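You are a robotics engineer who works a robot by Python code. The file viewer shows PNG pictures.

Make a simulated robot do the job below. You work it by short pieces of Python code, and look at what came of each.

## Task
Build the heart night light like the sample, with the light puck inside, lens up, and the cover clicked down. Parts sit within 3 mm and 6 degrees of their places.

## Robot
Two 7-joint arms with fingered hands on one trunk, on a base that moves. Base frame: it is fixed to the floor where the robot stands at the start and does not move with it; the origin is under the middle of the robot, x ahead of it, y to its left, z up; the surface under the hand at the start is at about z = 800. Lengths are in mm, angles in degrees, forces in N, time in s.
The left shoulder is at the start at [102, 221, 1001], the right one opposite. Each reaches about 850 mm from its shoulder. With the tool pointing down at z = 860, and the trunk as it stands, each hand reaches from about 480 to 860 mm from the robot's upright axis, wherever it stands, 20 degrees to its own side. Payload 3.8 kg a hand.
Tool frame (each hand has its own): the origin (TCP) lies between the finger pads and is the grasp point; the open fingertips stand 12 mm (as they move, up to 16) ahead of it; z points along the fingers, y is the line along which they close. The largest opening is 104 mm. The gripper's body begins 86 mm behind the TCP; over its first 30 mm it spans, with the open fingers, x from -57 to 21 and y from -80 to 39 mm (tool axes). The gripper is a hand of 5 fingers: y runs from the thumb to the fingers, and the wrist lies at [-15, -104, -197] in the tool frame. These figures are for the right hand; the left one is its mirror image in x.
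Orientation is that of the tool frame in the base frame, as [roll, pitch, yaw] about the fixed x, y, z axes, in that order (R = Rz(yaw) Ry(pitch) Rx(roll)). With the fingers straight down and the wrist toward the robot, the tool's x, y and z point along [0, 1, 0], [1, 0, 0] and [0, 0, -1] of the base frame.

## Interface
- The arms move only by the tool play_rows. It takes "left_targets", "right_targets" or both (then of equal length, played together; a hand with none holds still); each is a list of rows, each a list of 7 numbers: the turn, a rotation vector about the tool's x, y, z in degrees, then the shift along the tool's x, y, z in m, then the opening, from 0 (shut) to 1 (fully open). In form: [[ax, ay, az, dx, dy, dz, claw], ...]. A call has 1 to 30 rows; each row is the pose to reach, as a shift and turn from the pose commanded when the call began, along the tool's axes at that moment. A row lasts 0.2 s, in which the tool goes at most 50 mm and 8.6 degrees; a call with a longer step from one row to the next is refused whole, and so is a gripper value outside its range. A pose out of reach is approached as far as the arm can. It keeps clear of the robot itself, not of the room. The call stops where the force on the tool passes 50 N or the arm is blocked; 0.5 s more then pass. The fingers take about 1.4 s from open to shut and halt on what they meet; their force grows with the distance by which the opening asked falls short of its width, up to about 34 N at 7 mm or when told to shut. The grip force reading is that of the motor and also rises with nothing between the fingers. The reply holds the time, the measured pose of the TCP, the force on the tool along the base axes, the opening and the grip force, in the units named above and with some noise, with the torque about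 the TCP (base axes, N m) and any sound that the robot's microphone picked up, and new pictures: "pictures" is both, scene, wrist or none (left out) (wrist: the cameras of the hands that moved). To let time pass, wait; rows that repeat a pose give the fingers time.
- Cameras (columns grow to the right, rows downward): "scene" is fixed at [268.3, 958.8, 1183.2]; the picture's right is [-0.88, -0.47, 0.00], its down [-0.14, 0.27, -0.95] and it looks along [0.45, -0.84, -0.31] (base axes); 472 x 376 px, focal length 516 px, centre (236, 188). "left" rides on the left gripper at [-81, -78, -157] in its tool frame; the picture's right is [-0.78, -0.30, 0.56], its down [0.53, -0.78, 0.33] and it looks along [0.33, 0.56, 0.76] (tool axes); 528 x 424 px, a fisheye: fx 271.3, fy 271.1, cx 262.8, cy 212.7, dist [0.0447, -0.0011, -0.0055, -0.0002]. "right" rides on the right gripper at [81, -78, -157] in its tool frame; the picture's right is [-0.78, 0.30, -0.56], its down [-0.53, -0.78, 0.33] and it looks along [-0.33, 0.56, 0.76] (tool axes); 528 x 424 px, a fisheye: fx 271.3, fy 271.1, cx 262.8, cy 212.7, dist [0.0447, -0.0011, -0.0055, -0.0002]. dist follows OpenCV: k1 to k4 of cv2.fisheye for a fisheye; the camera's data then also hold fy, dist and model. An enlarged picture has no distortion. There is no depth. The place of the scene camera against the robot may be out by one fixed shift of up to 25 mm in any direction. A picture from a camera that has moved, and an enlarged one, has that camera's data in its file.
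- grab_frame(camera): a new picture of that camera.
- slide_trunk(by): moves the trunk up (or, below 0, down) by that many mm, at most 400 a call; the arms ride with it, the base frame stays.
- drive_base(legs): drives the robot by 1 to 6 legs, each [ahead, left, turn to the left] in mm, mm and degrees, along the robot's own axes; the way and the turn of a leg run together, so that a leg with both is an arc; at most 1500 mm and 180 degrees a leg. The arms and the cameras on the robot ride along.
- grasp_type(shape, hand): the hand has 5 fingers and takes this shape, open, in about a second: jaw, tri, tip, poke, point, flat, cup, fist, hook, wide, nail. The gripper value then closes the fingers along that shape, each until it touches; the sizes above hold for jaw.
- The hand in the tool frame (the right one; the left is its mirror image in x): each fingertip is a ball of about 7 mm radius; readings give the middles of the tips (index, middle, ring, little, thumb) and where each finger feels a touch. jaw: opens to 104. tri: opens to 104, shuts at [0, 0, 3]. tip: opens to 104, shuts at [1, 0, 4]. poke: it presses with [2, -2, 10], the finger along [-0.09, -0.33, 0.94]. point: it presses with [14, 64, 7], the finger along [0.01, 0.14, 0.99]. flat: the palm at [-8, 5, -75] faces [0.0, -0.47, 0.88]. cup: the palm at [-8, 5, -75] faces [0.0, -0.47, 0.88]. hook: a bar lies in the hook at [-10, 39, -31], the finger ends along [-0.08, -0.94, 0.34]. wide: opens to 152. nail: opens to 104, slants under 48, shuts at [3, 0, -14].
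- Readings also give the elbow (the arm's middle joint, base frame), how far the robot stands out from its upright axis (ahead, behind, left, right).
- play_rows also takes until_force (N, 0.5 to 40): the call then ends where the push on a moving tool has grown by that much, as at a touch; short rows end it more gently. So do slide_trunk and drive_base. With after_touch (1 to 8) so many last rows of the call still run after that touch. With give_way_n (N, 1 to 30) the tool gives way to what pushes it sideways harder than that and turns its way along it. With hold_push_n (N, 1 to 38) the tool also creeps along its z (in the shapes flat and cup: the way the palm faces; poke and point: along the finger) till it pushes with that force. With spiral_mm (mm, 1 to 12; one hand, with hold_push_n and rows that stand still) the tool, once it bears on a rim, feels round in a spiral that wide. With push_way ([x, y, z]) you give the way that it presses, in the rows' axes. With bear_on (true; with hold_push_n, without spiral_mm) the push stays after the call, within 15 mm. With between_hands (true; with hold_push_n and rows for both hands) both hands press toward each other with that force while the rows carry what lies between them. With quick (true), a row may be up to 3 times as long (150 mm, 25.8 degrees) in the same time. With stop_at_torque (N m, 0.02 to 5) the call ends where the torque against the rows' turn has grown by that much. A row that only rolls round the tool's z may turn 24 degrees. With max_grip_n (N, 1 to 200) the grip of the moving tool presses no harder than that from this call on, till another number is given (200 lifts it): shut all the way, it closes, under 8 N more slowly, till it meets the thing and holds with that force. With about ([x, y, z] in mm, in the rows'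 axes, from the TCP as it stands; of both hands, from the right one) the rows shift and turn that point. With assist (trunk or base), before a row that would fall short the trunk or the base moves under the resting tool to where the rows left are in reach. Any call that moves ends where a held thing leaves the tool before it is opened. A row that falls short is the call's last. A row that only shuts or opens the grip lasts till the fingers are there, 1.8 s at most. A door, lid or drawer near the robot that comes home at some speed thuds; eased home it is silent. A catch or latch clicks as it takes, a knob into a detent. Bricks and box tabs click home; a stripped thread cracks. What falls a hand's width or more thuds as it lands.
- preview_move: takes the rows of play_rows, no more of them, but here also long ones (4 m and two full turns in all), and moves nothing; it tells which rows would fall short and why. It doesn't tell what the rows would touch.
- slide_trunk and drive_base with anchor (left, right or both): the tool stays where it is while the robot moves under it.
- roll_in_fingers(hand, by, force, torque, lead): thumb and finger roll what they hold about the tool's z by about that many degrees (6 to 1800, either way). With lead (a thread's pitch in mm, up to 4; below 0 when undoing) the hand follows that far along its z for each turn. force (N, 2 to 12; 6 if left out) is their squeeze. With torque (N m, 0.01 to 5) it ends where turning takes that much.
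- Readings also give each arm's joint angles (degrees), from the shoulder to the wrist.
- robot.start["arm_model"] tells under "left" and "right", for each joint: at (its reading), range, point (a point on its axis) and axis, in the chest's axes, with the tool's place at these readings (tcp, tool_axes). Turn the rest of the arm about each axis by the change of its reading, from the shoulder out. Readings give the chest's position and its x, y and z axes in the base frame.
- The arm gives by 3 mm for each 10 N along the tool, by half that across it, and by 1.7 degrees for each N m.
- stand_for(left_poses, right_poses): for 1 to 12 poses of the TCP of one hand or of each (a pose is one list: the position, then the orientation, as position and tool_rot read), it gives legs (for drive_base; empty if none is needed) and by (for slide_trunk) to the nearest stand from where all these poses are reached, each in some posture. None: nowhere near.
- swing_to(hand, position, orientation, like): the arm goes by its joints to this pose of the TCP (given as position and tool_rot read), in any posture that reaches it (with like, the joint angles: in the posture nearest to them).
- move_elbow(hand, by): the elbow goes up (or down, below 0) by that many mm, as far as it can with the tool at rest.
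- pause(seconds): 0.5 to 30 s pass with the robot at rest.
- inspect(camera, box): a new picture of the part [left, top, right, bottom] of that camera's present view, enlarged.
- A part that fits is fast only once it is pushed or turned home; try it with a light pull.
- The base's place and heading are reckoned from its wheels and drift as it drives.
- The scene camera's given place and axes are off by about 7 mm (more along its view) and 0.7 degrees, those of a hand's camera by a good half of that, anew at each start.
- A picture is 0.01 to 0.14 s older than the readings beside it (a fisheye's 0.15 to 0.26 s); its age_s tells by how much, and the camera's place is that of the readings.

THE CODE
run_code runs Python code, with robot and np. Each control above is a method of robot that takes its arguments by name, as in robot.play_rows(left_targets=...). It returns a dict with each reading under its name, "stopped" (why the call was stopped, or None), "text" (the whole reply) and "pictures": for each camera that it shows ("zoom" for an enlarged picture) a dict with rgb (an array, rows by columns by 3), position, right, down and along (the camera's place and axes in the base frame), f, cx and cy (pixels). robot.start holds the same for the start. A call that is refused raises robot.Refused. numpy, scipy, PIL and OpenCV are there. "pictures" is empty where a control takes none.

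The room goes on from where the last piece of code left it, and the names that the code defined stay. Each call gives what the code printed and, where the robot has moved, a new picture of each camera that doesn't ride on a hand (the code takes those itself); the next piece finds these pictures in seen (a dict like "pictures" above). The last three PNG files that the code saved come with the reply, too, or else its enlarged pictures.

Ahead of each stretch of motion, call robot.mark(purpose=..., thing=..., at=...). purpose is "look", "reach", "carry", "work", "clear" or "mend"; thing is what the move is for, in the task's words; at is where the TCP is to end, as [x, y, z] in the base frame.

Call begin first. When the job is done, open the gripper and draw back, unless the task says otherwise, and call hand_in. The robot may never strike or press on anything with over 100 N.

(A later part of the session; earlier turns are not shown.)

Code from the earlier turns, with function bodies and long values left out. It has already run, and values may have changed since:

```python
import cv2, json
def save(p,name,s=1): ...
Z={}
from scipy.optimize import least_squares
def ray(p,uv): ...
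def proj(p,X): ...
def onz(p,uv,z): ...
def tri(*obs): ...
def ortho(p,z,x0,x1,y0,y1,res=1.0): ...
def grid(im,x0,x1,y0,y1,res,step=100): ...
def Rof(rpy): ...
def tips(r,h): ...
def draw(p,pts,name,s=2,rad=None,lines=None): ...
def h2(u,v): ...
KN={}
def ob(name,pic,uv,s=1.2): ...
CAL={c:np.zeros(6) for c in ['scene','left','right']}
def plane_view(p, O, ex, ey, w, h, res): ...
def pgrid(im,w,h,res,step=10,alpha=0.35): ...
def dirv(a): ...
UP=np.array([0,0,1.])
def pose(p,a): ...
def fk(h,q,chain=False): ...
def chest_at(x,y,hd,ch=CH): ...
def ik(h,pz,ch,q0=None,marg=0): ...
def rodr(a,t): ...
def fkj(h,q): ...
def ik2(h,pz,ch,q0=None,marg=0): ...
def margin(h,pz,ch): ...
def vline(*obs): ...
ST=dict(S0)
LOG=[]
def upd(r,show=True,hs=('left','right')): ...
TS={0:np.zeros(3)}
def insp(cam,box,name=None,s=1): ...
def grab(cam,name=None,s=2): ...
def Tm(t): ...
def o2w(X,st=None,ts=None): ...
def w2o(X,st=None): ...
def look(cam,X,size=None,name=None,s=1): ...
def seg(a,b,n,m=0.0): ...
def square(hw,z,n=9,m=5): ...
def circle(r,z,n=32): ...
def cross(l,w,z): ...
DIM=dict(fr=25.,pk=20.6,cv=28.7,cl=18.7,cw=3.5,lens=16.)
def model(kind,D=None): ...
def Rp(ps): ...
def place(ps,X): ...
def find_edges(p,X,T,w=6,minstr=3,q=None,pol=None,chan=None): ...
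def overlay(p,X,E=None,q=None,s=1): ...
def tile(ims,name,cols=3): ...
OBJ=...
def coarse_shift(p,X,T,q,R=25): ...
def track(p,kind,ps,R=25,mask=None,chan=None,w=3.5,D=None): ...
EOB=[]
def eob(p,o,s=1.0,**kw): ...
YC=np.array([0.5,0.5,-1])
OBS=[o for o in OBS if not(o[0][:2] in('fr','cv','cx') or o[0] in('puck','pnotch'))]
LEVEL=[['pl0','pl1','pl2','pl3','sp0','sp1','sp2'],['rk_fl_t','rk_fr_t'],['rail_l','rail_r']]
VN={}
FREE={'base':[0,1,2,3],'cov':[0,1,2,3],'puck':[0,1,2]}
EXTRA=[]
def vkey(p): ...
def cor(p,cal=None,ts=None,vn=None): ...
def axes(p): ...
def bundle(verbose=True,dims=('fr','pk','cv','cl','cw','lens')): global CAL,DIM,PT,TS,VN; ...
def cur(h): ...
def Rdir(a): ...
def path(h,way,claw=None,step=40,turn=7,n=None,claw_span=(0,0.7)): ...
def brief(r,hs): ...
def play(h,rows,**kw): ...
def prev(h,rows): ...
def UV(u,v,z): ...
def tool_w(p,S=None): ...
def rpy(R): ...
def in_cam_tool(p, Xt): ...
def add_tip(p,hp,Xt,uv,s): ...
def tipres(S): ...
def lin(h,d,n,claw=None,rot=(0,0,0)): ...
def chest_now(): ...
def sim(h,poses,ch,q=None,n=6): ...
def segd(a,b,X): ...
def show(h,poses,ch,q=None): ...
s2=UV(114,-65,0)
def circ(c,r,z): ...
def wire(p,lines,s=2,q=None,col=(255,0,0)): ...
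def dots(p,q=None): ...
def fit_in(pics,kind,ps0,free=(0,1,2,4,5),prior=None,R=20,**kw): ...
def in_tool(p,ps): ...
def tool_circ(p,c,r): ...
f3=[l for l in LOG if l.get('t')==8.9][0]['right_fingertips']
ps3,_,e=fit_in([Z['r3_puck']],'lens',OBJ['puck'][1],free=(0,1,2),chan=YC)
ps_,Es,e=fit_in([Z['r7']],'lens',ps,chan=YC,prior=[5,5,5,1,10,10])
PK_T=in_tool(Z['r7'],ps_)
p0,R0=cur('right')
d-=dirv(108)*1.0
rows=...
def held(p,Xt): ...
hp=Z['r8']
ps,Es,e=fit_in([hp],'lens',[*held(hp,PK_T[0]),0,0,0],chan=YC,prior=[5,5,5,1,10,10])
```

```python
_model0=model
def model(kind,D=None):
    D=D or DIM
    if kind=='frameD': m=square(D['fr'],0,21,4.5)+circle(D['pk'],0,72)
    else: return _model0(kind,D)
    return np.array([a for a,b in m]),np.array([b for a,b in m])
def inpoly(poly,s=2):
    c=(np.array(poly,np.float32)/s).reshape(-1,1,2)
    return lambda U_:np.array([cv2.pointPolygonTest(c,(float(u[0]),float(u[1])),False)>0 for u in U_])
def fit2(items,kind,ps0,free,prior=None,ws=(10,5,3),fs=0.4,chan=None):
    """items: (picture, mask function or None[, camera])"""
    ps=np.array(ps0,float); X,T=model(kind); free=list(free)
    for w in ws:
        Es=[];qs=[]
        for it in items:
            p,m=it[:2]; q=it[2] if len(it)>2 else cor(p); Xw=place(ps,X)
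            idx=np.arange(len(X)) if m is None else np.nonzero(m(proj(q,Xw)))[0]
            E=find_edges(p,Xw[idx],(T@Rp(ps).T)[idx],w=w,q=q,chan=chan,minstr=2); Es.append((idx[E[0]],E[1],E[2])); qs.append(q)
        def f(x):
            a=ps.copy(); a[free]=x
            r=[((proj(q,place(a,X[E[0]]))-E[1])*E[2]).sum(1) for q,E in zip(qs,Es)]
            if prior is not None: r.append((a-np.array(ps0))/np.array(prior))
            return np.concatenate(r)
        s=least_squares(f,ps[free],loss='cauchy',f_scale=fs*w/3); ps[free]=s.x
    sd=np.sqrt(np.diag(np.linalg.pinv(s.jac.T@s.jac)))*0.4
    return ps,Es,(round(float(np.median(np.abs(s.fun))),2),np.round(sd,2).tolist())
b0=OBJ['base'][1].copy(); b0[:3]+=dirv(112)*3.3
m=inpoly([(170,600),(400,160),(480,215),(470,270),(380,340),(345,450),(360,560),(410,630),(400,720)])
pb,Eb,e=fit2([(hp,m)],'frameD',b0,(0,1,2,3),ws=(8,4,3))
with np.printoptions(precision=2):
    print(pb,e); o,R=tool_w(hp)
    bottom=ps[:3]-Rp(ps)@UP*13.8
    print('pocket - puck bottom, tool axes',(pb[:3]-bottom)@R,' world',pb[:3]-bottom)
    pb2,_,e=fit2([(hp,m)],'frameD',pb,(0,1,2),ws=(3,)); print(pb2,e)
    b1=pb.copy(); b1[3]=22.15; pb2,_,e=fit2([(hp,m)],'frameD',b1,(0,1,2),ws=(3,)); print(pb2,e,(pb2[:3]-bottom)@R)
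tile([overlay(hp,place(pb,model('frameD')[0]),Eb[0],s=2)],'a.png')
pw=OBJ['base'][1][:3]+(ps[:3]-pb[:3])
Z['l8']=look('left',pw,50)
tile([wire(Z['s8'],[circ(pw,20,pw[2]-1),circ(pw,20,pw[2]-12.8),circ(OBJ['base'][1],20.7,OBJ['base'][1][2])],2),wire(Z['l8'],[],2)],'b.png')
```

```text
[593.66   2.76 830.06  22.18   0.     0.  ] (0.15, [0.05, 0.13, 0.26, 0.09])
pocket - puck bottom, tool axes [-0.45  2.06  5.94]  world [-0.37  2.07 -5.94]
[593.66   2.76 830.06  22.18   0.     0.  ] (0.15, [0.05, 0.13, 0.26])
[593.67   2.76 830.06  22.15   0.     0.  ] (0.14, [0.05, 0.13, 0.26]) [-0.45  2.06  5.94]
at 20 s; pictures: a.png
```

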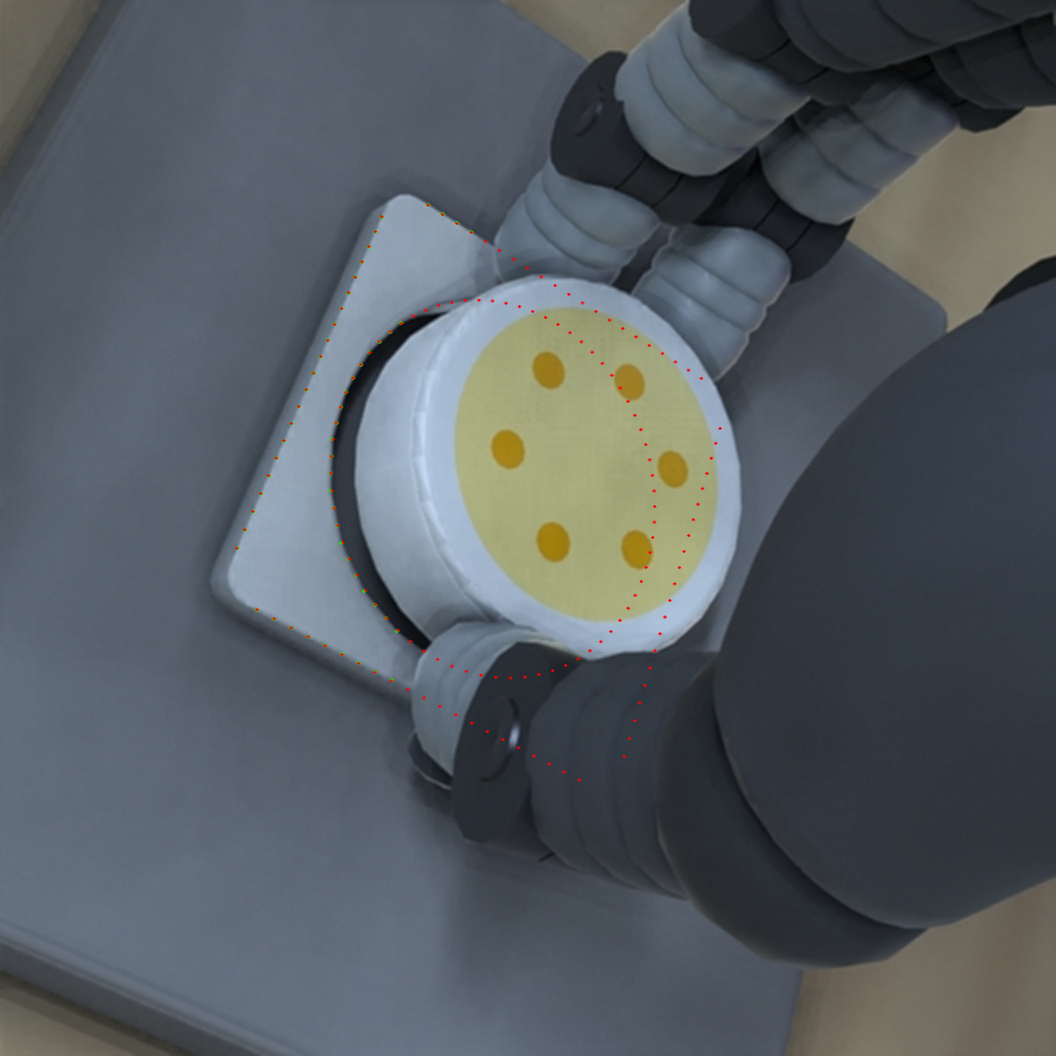

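View /workdir/runs/start0/b.png

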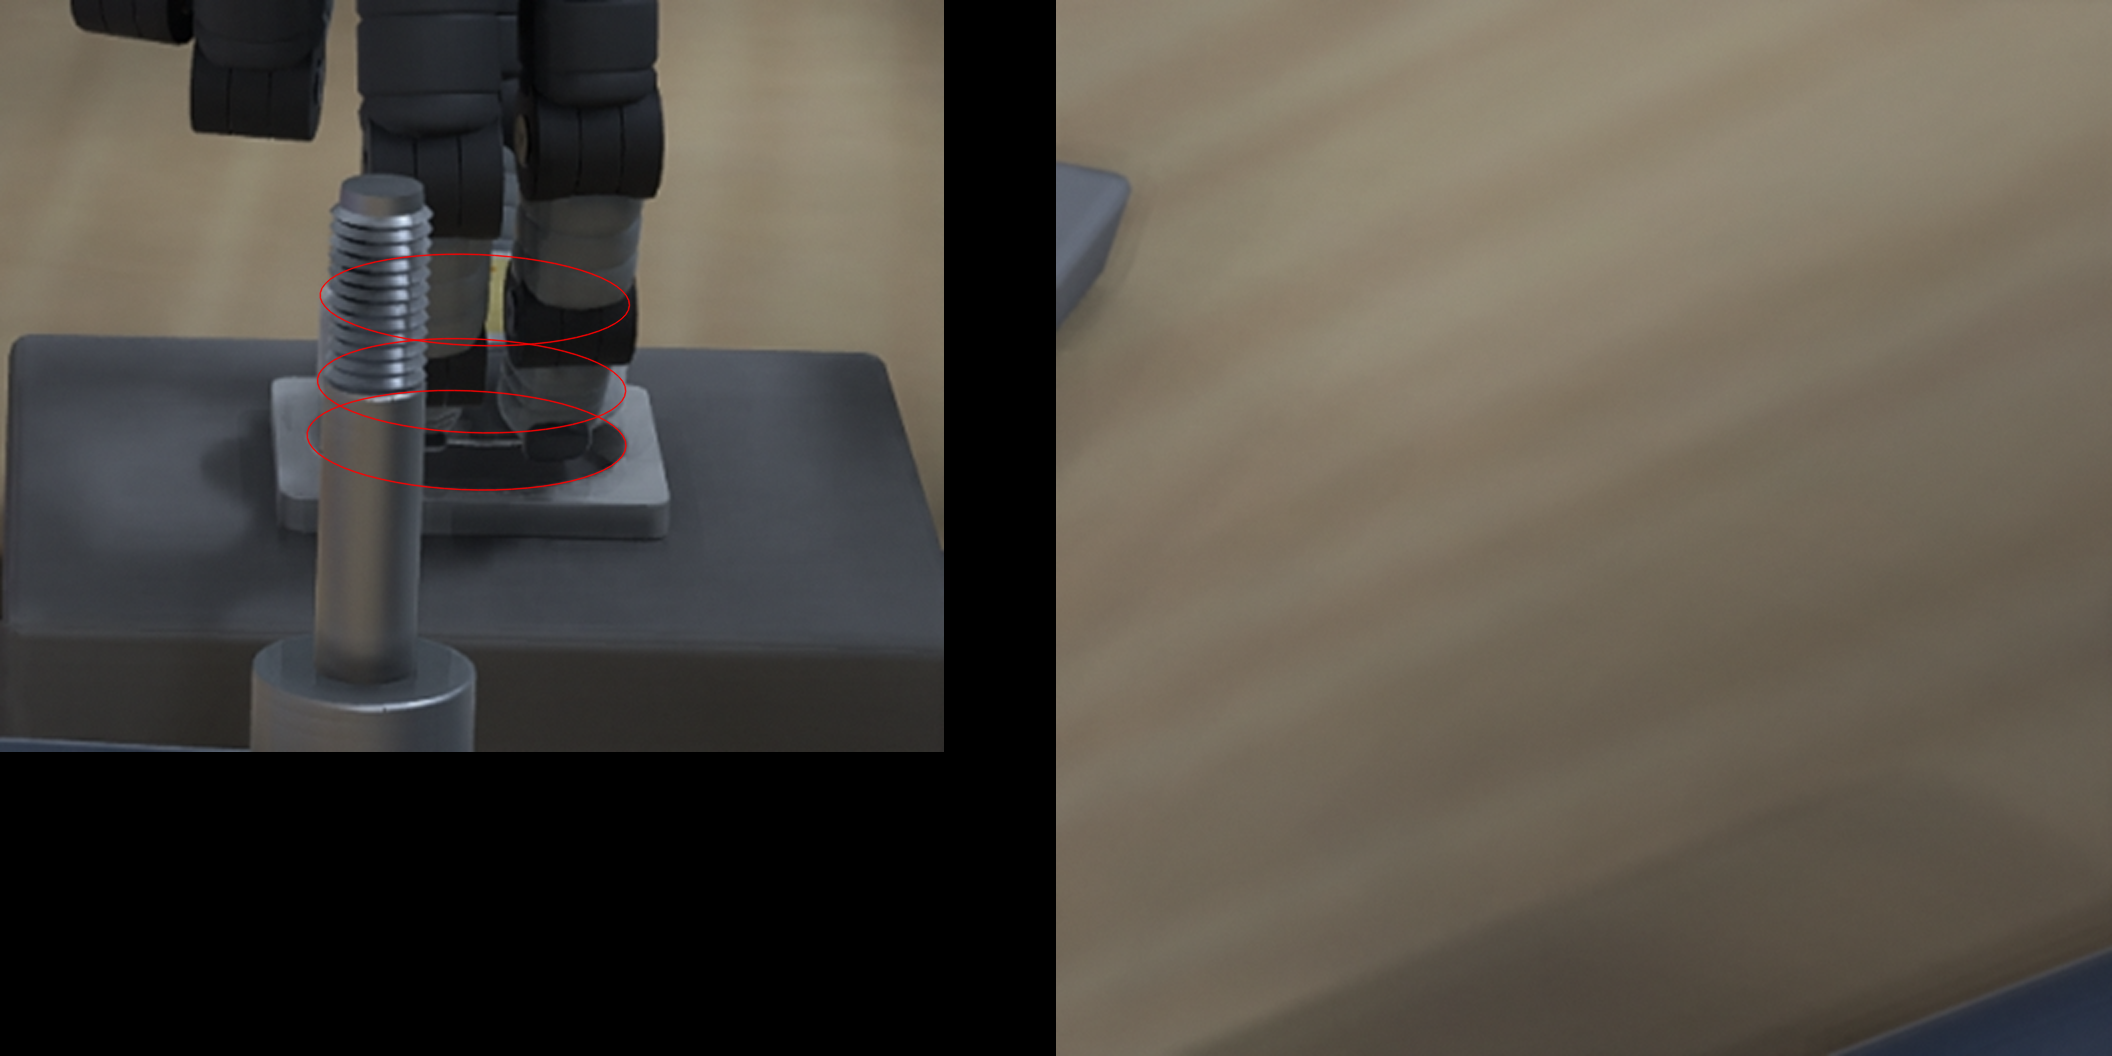

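```python
r=play('right',lin('right',[-0.45,2.06,4.9],2))
def puck_off(name):
    Z[name]=hp=look('right',OBJ['base'][1][:3]+[0,0,8],140)
    ps,Es,e=fit_in([hp],'lens',[*held(hp,PK_T[0]),0,0,0],chan=YC,prior=[5,5,5,1,10,10]); o,R=tool_w(hp)
    b=np.array([*(ps[:3]-UP*14.8),22.15,0,0]); q=cor(hp); X=model('frameD')[0]
    # visible part: the frame's side toward the camera
    Xt=(place(b,X)-b[:3])@R
    vis=(Xt[:,0]>17)|((Xt[:,0]>9)&(np.abs(Xt[:,1])>24.5)&(Xt[:,1]<0))
    uvv=proj(q,place(b,X))[vis]
    m=lambda U_:vis
    pb,Eb,e2=fit2([(hp,m)],'frameD',b,(0,1,2),ws=(6,4,3),prior=[3,3,1,1,1,1])
    bottom=ps[:3]-Rp(ps)@UP*13.8
    with np.printoptions(precision=2): print(in_tool(hp,ps),e2,'pocket - puck bottom, tool axes',(pb[:3]-bottom)@R)
    tile([overlay(hp,place(pb,X),Eb[0],s=2)],'a.png')
    pw=OBJ['base'][1][:3]+(ps[:3]-pb[:3]); s=look('scene',OBJ['base'][1][:3]+[0,0,8],60)
    tile([wire(s,[circ(pw,20,pw[2]-1),circ(pw,20,pw[2]-12.8),circ(OBJ['base'][1],20.7,OBJ['base'][1][2])],2)],'b.png')
puck_off('r9')
```

```text
t 21.1 stopped None
  right {'position': [590.4, 4.3, 844.2], 'tool_rot': [-179.8, -0.3, -157.9], 'contact_force': [0.4, 0.1, -0.5], 'wrist_torque': [0.01, 0.02, -0.04], 'width': 29.4, 'grasp_force': 8.9, 'shape': 'tri', 'fingertips': [[8.8, 21.3, 3.9], [-7.6, 21.3, 4.3], [-25.1, -4.4, -65.9], [-36.2, -3.7, -72.2], [-0.8, -27.5, 3.1]], 'touch': [[6.7, 16.6, 4.1], [-6.1, 16.0, 4.0], None, None, [0.3, -22.4, 3.2]], 'joint angles': [89.9, 82.9, -61.9, 136.0, 118.2, -69.1, -40.3], 'elbow': [527.7, -392.5, 992.2]}
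  {"right joints allow a turn about the tool's z of": [20.0, -170.0]}
(array([ 0.42, -0.97, -1.94]), array([-0.37, -0.82])) (0.08, [0.05, 0.13, 0.27]) pocket - puck bottom, tool axes [-0.24  0.11  1.32]
at 21 s; pictures: scene, a.png, b.png
```

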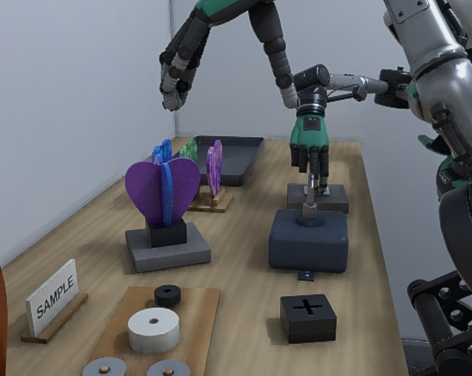

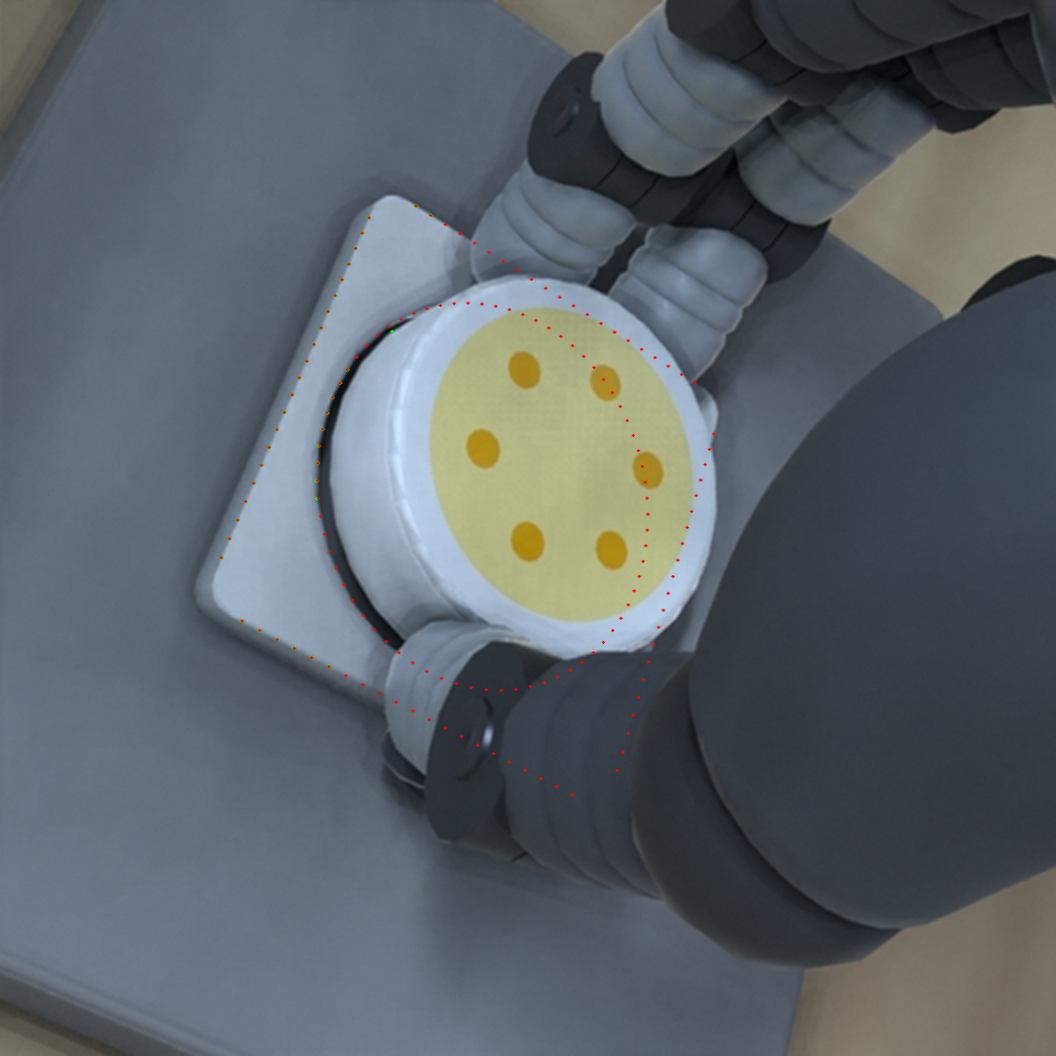

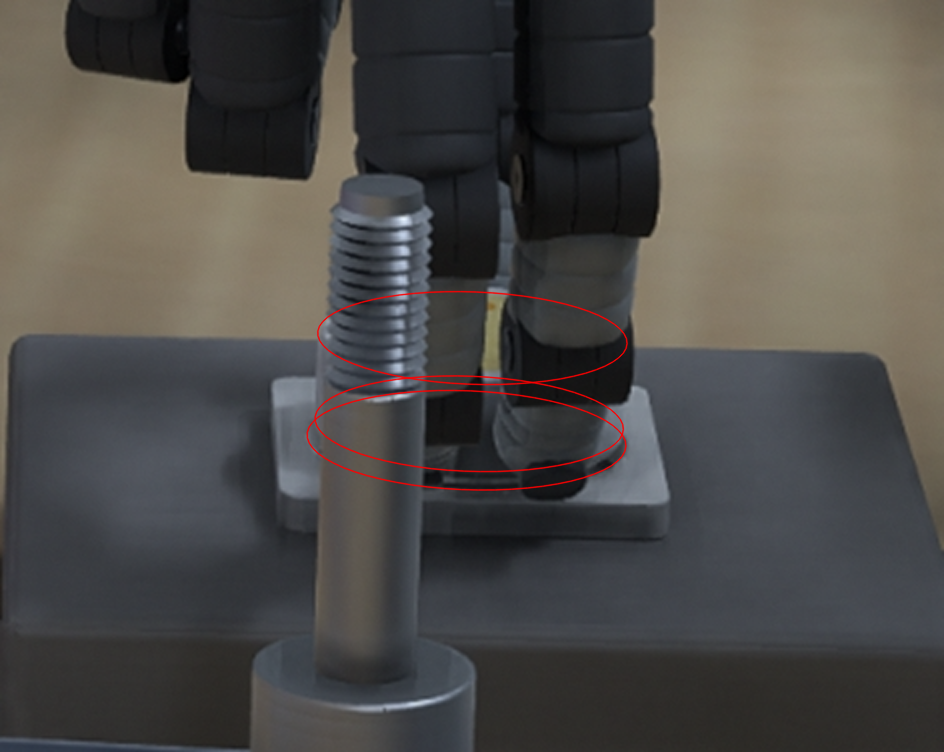

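```python
t=[0,0,0,-0.00024,0.00011,0.0024]
r=play('right',[t+[0.0],t+[0.0],t+[0.0],t+[0.5]])
Z['r10']=hp=look('right',OBJ['base'][1][:3]+[0,0,8],140,'a.png',2)
Z['s10']=look('scene',OBJ['base'][1][:3]+[0,0,8],60,'b.png',2)
ps,Es,e=fit_in([hp],'lens',[*held(hp,PK_T[0]+[0,0,5]),0,0,0],chan=YC,prior=[5,5,5,1,10,10],R=25); print(ps,e,in_tool(hp,ps))
```

```text
t 23.2 stopped None
  right {'position': [590.8, 1.7, 841.5], 'tool_rot': [-179.8, -0.3, -158.0], 'contact_force': [1.2, -0.7, 0.1], 'mean force': [0.51, -0.21, 2.78], 'wrist_torque': [0.03, 0.0, 0.02], 'width': 53.0, 'grasp_force': 0.1, 'shape': 'tri', 'fingertips': [[8.9, 32.7, 4.3], [-8.3, 33.4, 3.5], [-26.2, -7.1, -56.8], [-36.3, -8.9, -61.7], [0.3, -35.1, 3.2]], 'joint angles': [89.5, 83.1, -62.1, 136.2, 117.9, -68.8, -40.5], 'elbow': [528.4, -392.8, 992.0]}
  {"right joints allow a turn about the tool's z of": [20.0, -170.0]}
[595.1   2.7 839.6   0.    0.    0. ] 0.08344364164924552 (array([-0.9, -1.1,  0.8]), array([-0.1,  0.2]))
at 23 s; pictures: scene, a.png, b.png
```

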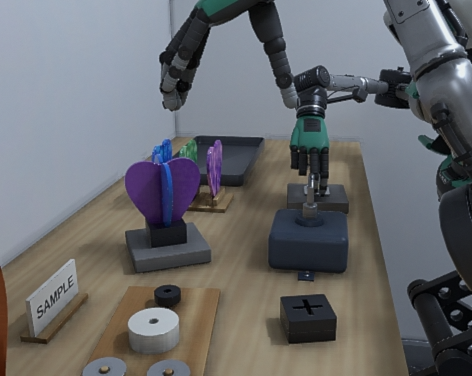

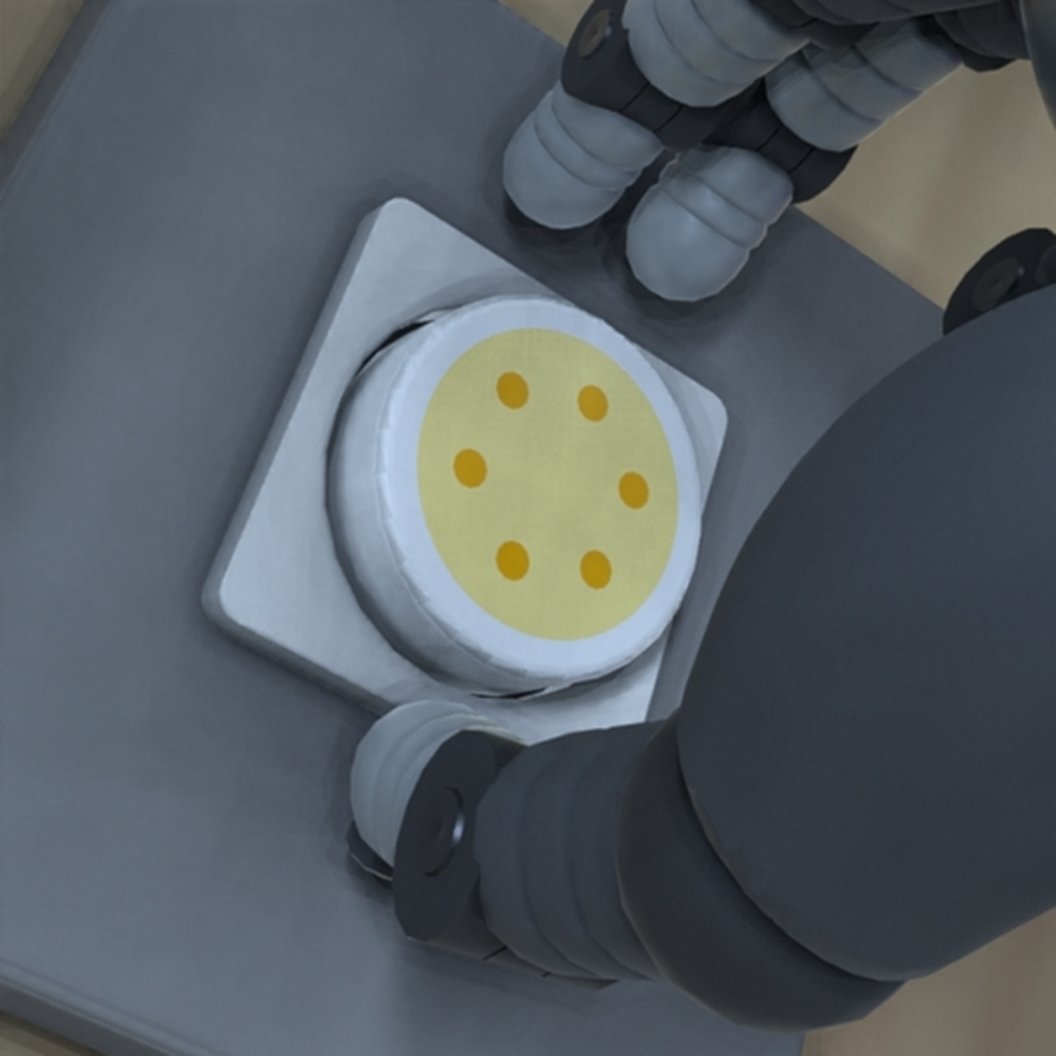

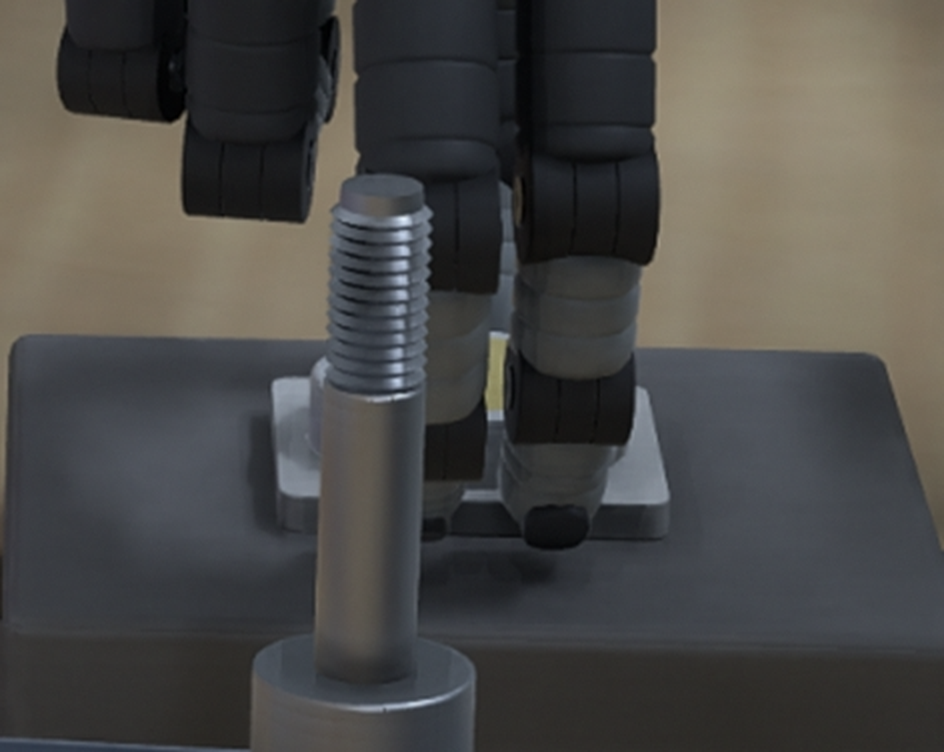

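```python
pb,Eb,e2=fit2([(hp,lambda U_:inpoly([(170,620),(400,160),(540,260),(440,300),(330,400),(290,560),(380,700),(330,720)])(U_))],'frameD',[*(ps[:3]-UP*9.8),22.15,0,0],(0,1,2),ws=(6,4,3),prior=[3,3,1,1,1,1]); print('lens over frame',ps[:3]-pb[:3],e2)
xy=np.array(ST['robot x, y, heading']); d=w2o(s2)-[xy[0],xy[1],0]; leg=[float(d@dirv(xy[2])),float(d@dirv(xy[2]+90)),0]
wait=w2o(UV(700,-345,985))-d
p0,R0=cur('right')
robot.mark(purpose='clear',thing='light puck',at=[float(v) for v in wait])
rows=path('right',[(p0+[0,0,45],None),(p0+0.35*(wait-p0)*[1,1,0]+[0,0,115],Rdir(85)),(wait,Rdir(30))],claw=0.33,claw_span=(0.3,0.9),turn=8)
prev('right',rows)
r=play('right',rows)
robot.mark(purpose='reach',thing='cover',at=[450.,435.,820.])
r=upd(robot.drive_base(legs=[leg]),False); brief(r,['right','left']); print(r['robot x, y, heading'])
STAND=2; TS[2]=TS[1].copy()
grab('right','a.png'); grab('left','b.png')
```

```text
lens over frame [0.4 0.3 9.6] (0.07, [0.03, 0.09, 0.16])
14 rows; every row is in reach
right fingertips at the last pose, as now bent (base frame): [[858.0, -42.0, 982.0], [867.0, -56.0, 983.0], [840.0, -91.0, 1042.0], [844.0, -102.0, 1048.0], [804.0, -84.0, 983.0]]
t 27.4 stopped None
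  right {'position': [833.1, -65.7, 986.8], 'tool_rot': [179.6, -0.1, 120.2], 'contact_force': [-0.2, -0.8, -0.6], 'wrist_torque': [0.02, 0.02, -0.01], 'width': 34.5, 'grasp_force': 0.0, 'shape': 'tri', 'fingertips': [[9.1, 24.2, 4.5], [-8.5, 23.8, 3.6], [-25.4, -6.5, -54.8], [-36.2, -8.0, -62.0], [0.3, -25.1, 2.3]], 'joint angles': [108.1, 71.1, -58.9, 104.7, 82.3, -85.5, 23.5], 'elbow': [572.5, -354.2, 1017.3]}
  {"right joints allow a turn about the tool's z of": [130.0, -100.0]}
t 29.1 stopped None
  right {'position': [770.2, -112.7, 985.3], 'tool_rot': [179.7, -0.1, 120.2], 'contact_force': [-0.2, 1.1, 0.7], 'wrist_torque': [0.02, -0.02, -0.02], 'width': 34.5, 'grasp_force': 0.0, 'shape': 'tri', 'fingertips': [[9.1, 24.2, 4.5], [-8.5, 23.8, 3.6], [-25.4, -6.5, -54.8], [-36.2, -8.0, -62.0], [0.3, -25.1, 2.3]], 'joint angles': [108.1, 71.0, -58.9, 104.6, 82.3, -85.6, 23.4], 'elbow': [506.9, -403.7, 1016.1]}
  left {'position': [450.6, 446.9, 1087.5], 'tool_rot': [-179.9, 0.0, 111.5], 'contact_force': [0.2, 0.2, 0.3], 'wrist_torque': [-0.03, 0.02, 0.03], 'width': 103.5, 'grasp_force': 0.0, 'shape': 'jaw', 'fingertips': [[-6.4, 58.1, 1.9], [11.1, 59.6, 4.0], [27.7, 60.1, 0.2], [43.4, 57.6, -18.9], [0.2, -59.2, 1.9]], 'joint angles': [104.7, 64.9, -30.7, 109.3, 80.6, -114.7, 33.7], 'elbow': [170.8, 502.3, 1020.0]}
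[123.3, -27.9, 21.4]
at 29 s; pictures: scene, a.png, b.png
```

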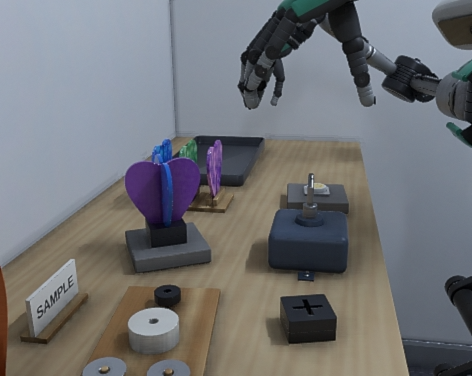

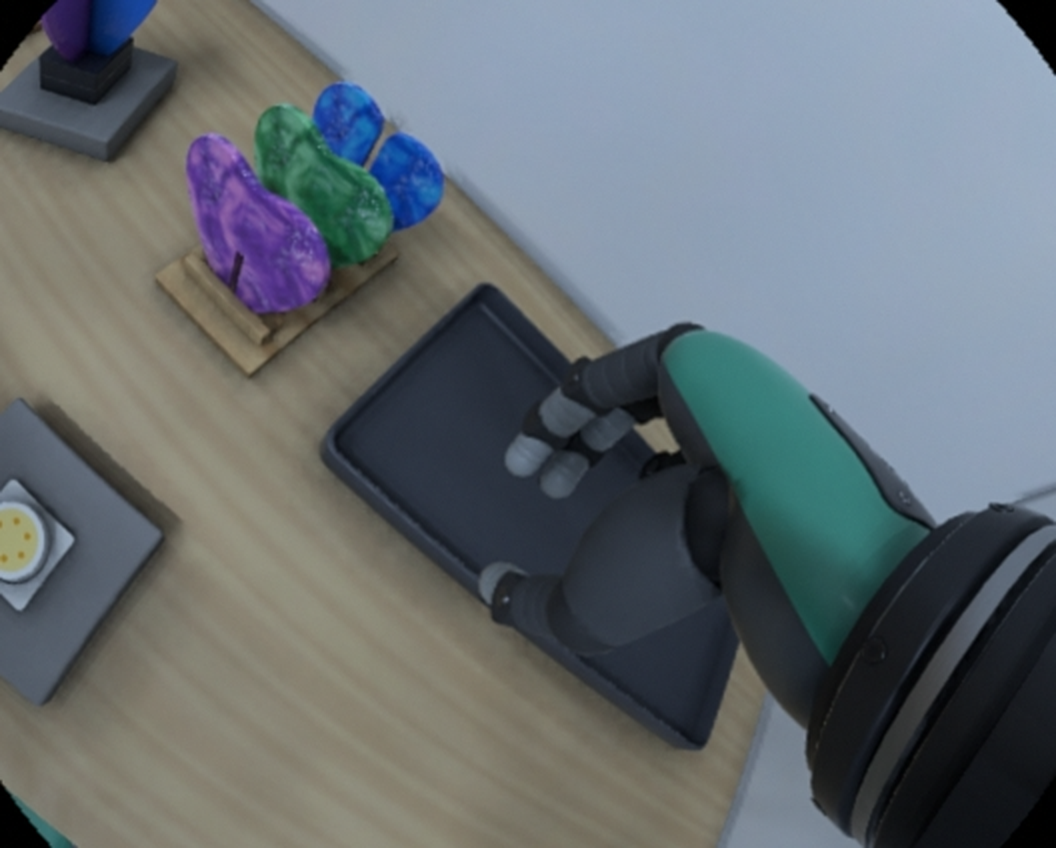

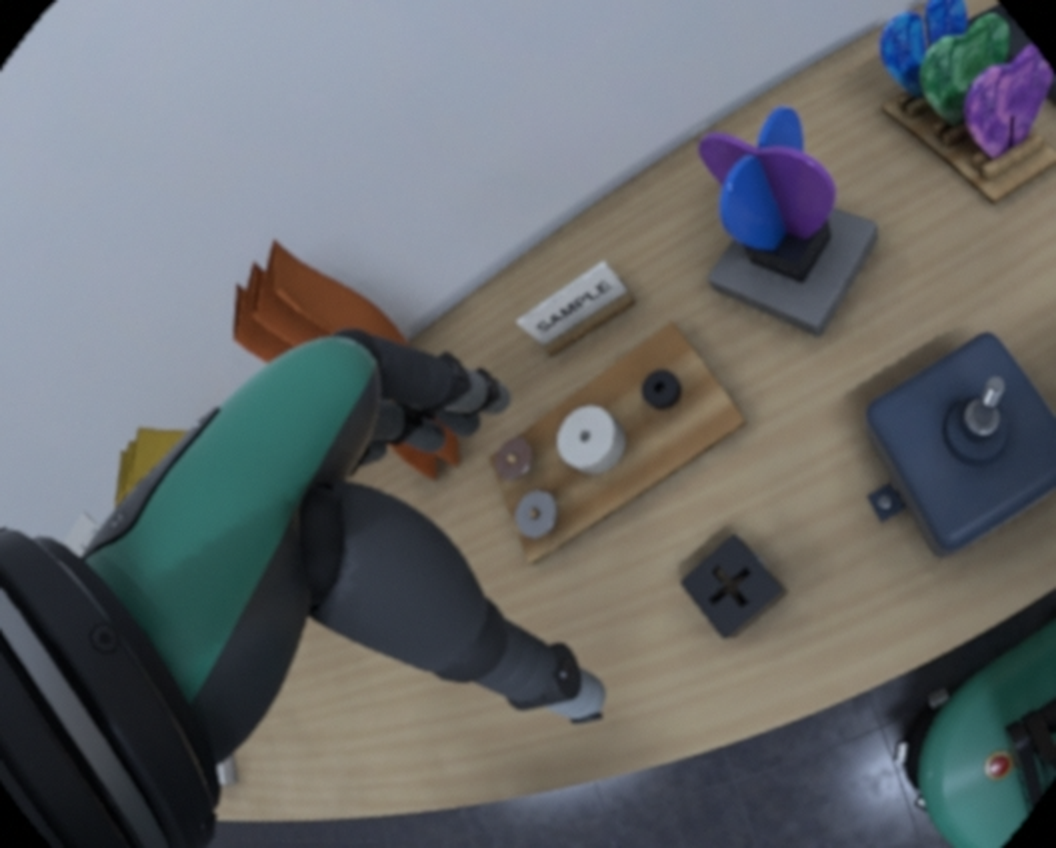

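```python
import inspect as _i
Z['l11_cov']=look('left',OBJ['cov'][1][:3]); Z['l11_rack']=look('left',[800,110,860],110); Z['r11_rack']=look('right',[820,110,870],170); Z['r11_base']=look('right',OBJ['base'][1][:3],110); Z['l11_sample']=look('left',[740,335,860],130)
Z['s11_base']=look('scene',OBJ['base'][1][:3],60)
allp=np.array([PT[k] for k in PT if k not in KN])
tile([overlay(Z['l11_cov'],place(OBJ['cov'][1],model('cover')[0])),overlay(Z['l11_rack'],allp),overlay(Z['l11_sample'],allp),overlay(Z['r11_base'],np.vstack([allp,place(OBJ['base'][1],model('frame')[0])])),overlay(Z['s11_base'],allp)],'a.png')
tile([overlay(Z['r11_rack'],allp,s=2)],'b.png')
```

```text
at 29 s; pictures: a.png, b.png
```

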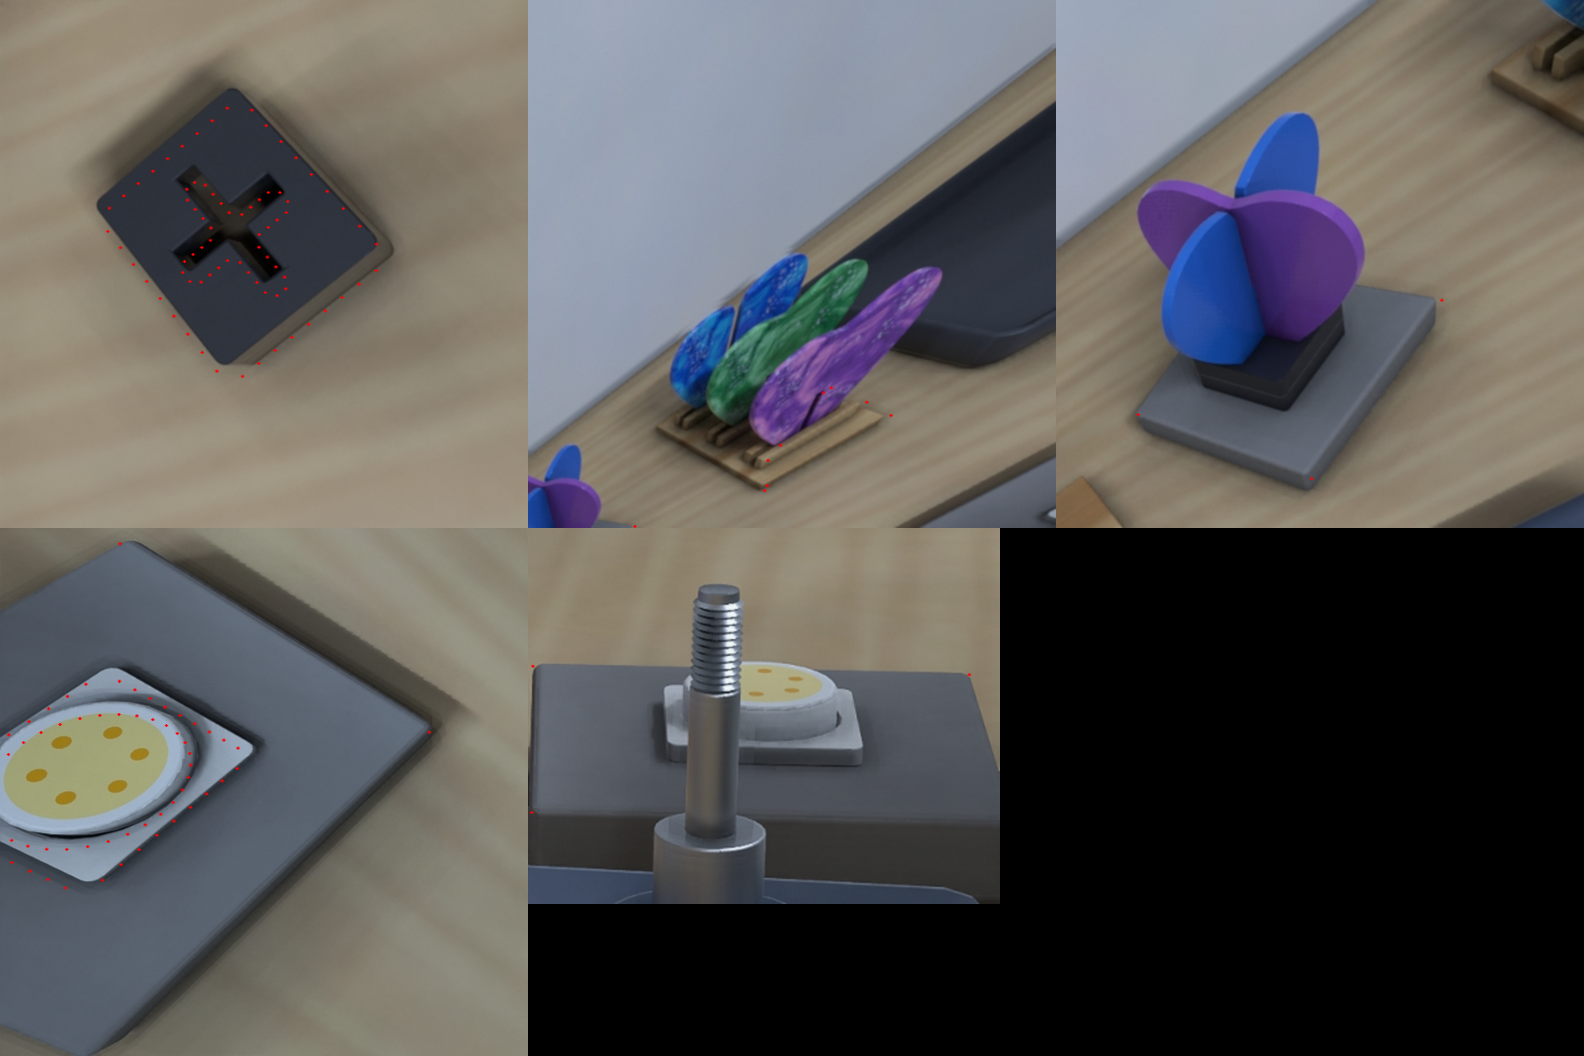

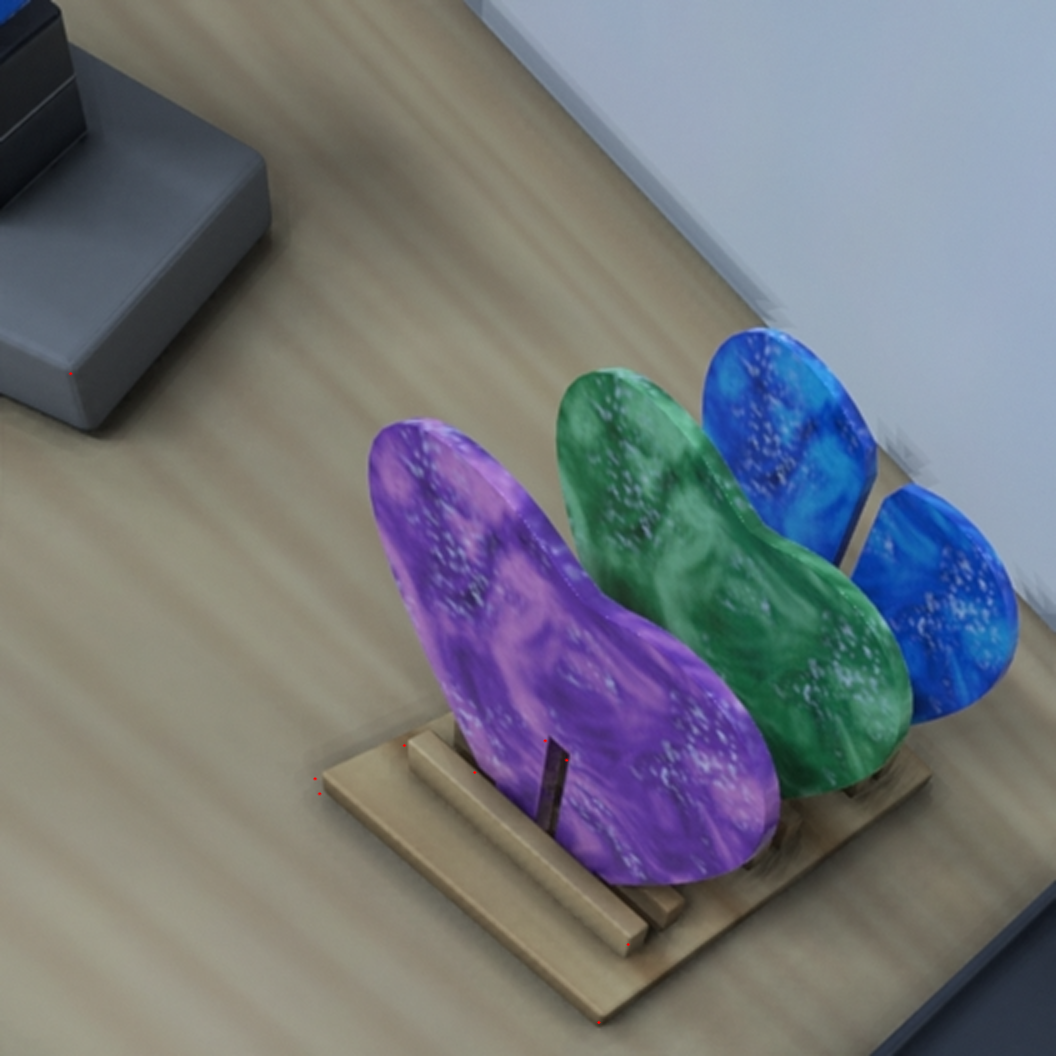

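```python
VNS=np.array([0.06]*3+[1.0]*3)
def bundle(verbose=True,dims=('fr','pk','cv','cl','cw','lens')):
    global CAL,PT,TS,VN,DIM
    names=sorted({o[0] for o in OBS if o[0] not in KN}); names=[n for n in names if sum(o[0]==n for o in OBS)>1]
    use=[o for o in OBS if o[0] in KN or o[0] in names]
    pics={}
    for o in use: pics.setdefault(id(o[1]),(o[1],[]))[1].append(o)
    views=sorted({vkey(p) for p in [o[1] for o in use]+[e[0] for e in EOB] if p['cam']!='scene'})
    blocks=[(('cal',c),CAL[c]) for c in CAL]+[(('ts',k),TS[k]) for k in TS if k]+[(('vn',k),VN.get(k,np.zeros(6))) for k in views]
    blocks+=[(('pt',n),PT[n] if n in PT else tri(*[(cor(o[1]),o[2]) for o in OBS if o[0]==n])[0]) for n in names]
    blocks+=[(('ob',o),OBJ[o][1][FREE[o]]) for o in FREE]+[(('dim',d),np.array([DIM[d]])) for d in dims]
    idx=np.cumsum([0]+[len(b[1]) for b in blocks]); mc={}
    def unpack(x):
        S={'cal':{},'ts':{0:np.zeros(3)},'vn':{},'pt':dict(KN),'ob':{},'dim':dict(DIM)}
        for (k,_),a,b in zip(blocks,idx[:-1],idx[1:]):
            if k[0]=='ob': v=OBJ[k[1]][1].copy(); v[FREE[k[1]]]=x[a:b]
            elif k[0]=='dim': v=x[a]
            else: v=x[a:b]
            S[k[0]][k[1]]=v
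        return S
    def res(x,detail=False):
        S=unpack(x); r=[];D=[]; cc={}
        def C(p):
            k=p.get('_k') or vkey(p)
            if k not in cc: cc[k]=cor(p,S['cal'],S['ts'],S['vn'])
            q=dict(cc[k])
            for kk in('fy','model','dist'): q.pop(kk,None)
            q.update({kk:p[kk] for kk in('f','fy','cx','cy','model','dist') if kk in p}); return q
        for p,os_ in pics.values():
            uv=proj(C(p),np.array([S['pt'][o[0]] for o in os_])); e=uv-np.array([o[2] for o in os_])
            r.append((e/np.array([[o[3]] for o in os_])).ravel())
            if detail: D+=[(o[0],p['cam'],p['stand'],u) for o,u in zip(os_,e) if np.linalg.norm(u)>3.5]
        for p,o,E,s in EOB:
            key=(OBJ[o][0],tuple(S['dim'].values()))
            if key not in mc: mc[key]=model(OBJ[o][0],S['dim'])[0]
            e=((proj(C(p),place(S['ob'][o],mc[key][E[0]]))-E[1])*E[2]).sum(1)
            r.append(e/s/max(1,np.sqrt(len(e)/12)))
            if detail: D.append((o,p['cam'],p['stand'],len(e),round(float(np.sqrt((e**2).mean())),2)))
        for L in LEVEL:
            z=np.array([S['pt'][n][2] for n in L]); r.append((z-z.mean())/0.3)
        r+=[S['cal']['scene'][:3]/0.5,S['cal']['scene'][3:]/15]
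        for c in('left','right'): r+=[S['cal'][c][:3]/0.3,S['cal'][c][3:]/2.5]
        for k in TS:
            if k: r.append(S['ts'][k]/[10,10,1])
        for k in views: r.append(S['vn'][k]/VNS)
        for f in EXTRA: r.append(np.atleast_1d(f(S)))
        return (S,D) if detail else np.concatenate(r)
    s=least_squares(res,np.concatenate([b[1] for b in blocks]),loss='soft_l1',max_nfev=15,x_scale='jac')
    S,D=res(s.x,True); CAL,PT,TS,VN,DIM=S['cal'],S['pt'],S['ts'],S['vn'],S['dim']
    for o in FREE: OBJ[o]=(OBJ[o][0],S['ob'][o])
    if verbose:
        with np.printoptions(precision=2):
            print(CAL);print(TS);print({k:round(float(v),2) for k,v in DIM.items()});print({o:OBJ[o][1] for o in FREE})
            if verbose>1: print(D);print([(k[:2],v) for k,v in VN.items()])
EXTRA[:]=[tipres,lambda S:np.array([(S['ob']['puck'][2]-S['ob']['puck2'][2])/0.3,(S['dim']['lens']-16)/0.02])]
OBJ['puck3']=('lens',np.array([*(OBJ['base'][1][:3]+[0.4,0.3,9.6]),0,0,0])); FREE['puck3']=[0,1,2]
eob(Z['l11_cov'],'cov'); eob(Z['r11_base'],'puck3',chan=YC,R=20)
E=track(Z['r11_base'],'frame',OBJ['base'][1],R=18); k=E[0]<36; EOB.append((Z['r11_base'],'base',tuple(e[k] for e in E),1.0))
eob(Z['s11_base'],'puck3',chan=YC,R=3,mask=lambda u:u[:,0]>220)
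eob(Z['r10'],'puck3',chan=YC,R=25)
Eb10=Eb[0]; OBJ['baseD']=('frameD',OBJ['base'][1].copy()); FREE['baseD']=[0,1,2,3]; EOB.append((Z['r10'],'baseD',Eb10,1.0))
EXTRA.append(lambda S:(S['ob']['baseD'][:4]-S['ob']['base'][:4])/0.03)
for n,uv in [('rk_fl_t',(322,775)),('rk_fr_t',(603,1018)),('rail_l',(409,741)),('rail_r',(632,941)),('pslot_l',(550,737)),('pslot_r',(570,756)),('sp2',(76,372))]: ob(n,Z['r11_rack'],h2(*uv),1.5)
for n,uv in [('sp0',(81,413)),('sp1',(252,476)),('sp2',(379,300))]: ob(n,Z['l11_sample'],uv,2)
bundle(2)
cv=w2o(OBJ['cov'][1][:3]); ca=OBJ['cov'][1][3]-TS[2][2]
rows=path('left',[(cv+[0,0,90],Rdir(ca)),(cv+[0,0,32],Rdir(ca))],claw=0.74); prev('left',rows)
show('left',[(cv+[0,0,32],Rdir(ca)),(cv+[0,0,-8],Rdir(ca))],chest_now())
```

```text
{'scene': array([-0.23, -0.33,  0.55,  2.19, 18.7 , -3.89]), 'left': array([-0.1 , -0.35,  0.08,  2.94, -1.23,  5.5 ]), 'right': array([ 0.11, -0.34,  0.18, -0.35,  0.19, -2.71])}
{0: array([0., 0., 0.]), 1: array([ 3.22, -1.29, -0.12]), 2: array([ 0.36, -2.36, -0.04])}
{'fr': 24.92, 'pk': 20.7, 'cv': 29.1, 'cl': 18.75, 'cw': 3.59, 'lens': 16.0}
{'base': array([594.57,   0.35, 829.45,  22.25,   0.  ,   0.  ]), 'cov': array([450.07, 435.43, 829.09,  34.58,   0.  ,   0.  ]), 'puck': array([942.52, 253.21, 813.08,   0.  ,   0.  ,   0.  ]), 'puck2': array([673.38,  43.89, 812.74,   0.  ,   0.  ,   0.  ]), 'puck3': array([595.08,   0.87, 838.66,   0.  ,   0.  ,   0.  ]), 'baseD': array([594.57,   0.35, 829.45,  22.25,   0.  ,   0.  ])}
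[('pl0', 'left', 0, array([-2.38, -2.59])), ('sp1', 'left', 0, array([-3.66, -2.89])), ('base', 'right', 0, 68, 0.18), ('base', 'left', 0, 68, 0.35), ('base', 'right', 1, 68, 0.18), ('base', 'scene', 1, 49, 0.25), ('puck', 'right', 0, 32, 0.1), ('puck', 'left', 0, 32, 0.13), ('puck', 'right', 1, 32, 0.14), ('puck', 'left', 1, 32, 0.13), ('puck', 'scene', 1, 32, 0.14), ('cov', 'left', 1, 70, 0.64), ('cov', 'scene', 0, 57, 0.46), ('cov', 'left', 0, 40, 0.57), ('puck', 'right', 1, 32, 0.16), ('puck2', 'right', 1, 32, 0.11), ('puck2', 'scene', 1, 32, 0.32), ('base', 'right', 1, 68, 0.22), ('puck2', 'right', 1, 32, 0.07), ('base', 'right', 1, 68, 0.26), ('cov', 'left', 2, 75, 0.48), ('puck3', 'right', 2, 28, 0.11), ('base', 'right', 2, 18, 0.13), ('puck3', 'scene', 2, 18, 0.2), ('puck3', 'right', 1, 32, 0.06), ('baseD', 'right', 1, 43, 0.54)]
[(('left', 0), array([ 0.01,  0.01, -0.  ,  0.31, -0.37, -0.04])), (('left', 1), array([-0.03, -0.01,  0.01,  0.46,  0.06,  3.71])), (('left', 2), array([ 0.01, -0.  , -0.  , -0.69,  0.12, -0.76])), (('right', 0), array([ 0.01, -0.01, -0.01,  1.16,  0.65,  0.17])), (('right', 1), array([ 0.09,  0.  ,  0.  , -1.09,  1.32, -0.34])), (('right', 1), array([ 0.02, -0.01, -0.01, -0.26, -0.83, -0.34])), (('right', 1), array([-0.04,  0.02, -0.01,  0.39,  0.61,  1.51])), (('right', 1), array([-0.  ,  0.  ,  0.01,  0.01, -1.1 , -1.15])), (('right', 1), array([ 0.01, -0.01,  0.  , -1.06, -0.21,  0.35])), (('right', 2), array([ 0.01,  0.01,  0.01,  1.06, -0.1 , -0.43]))]
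8 rows; every row is in reach
left fingertips at the last pose, as now bent (base frame): [[499.0, 465.0, 859.0], [491.0, 480.0, 858.0], [482.0, 494.0, 862.0], [471.0, 505.0, 881.0], [400.0, 404.0, 860.0]]
[449.4 437.7 861.1] 35 e 0.0 [ 69.6  93.9 -40.2 136.9  67.9 -75.9  60.2] elbow [  43.5  491.7 1022.1] spindle 251
[449.4 437.7 821.1] 35 e 0.0 [ 65.6  94.9 -44.8 137.9  61.2 -70.2  63.6] elbow [  41.2  490.9 1022.4] spindle 235
at 29 s; pictures: scene
```

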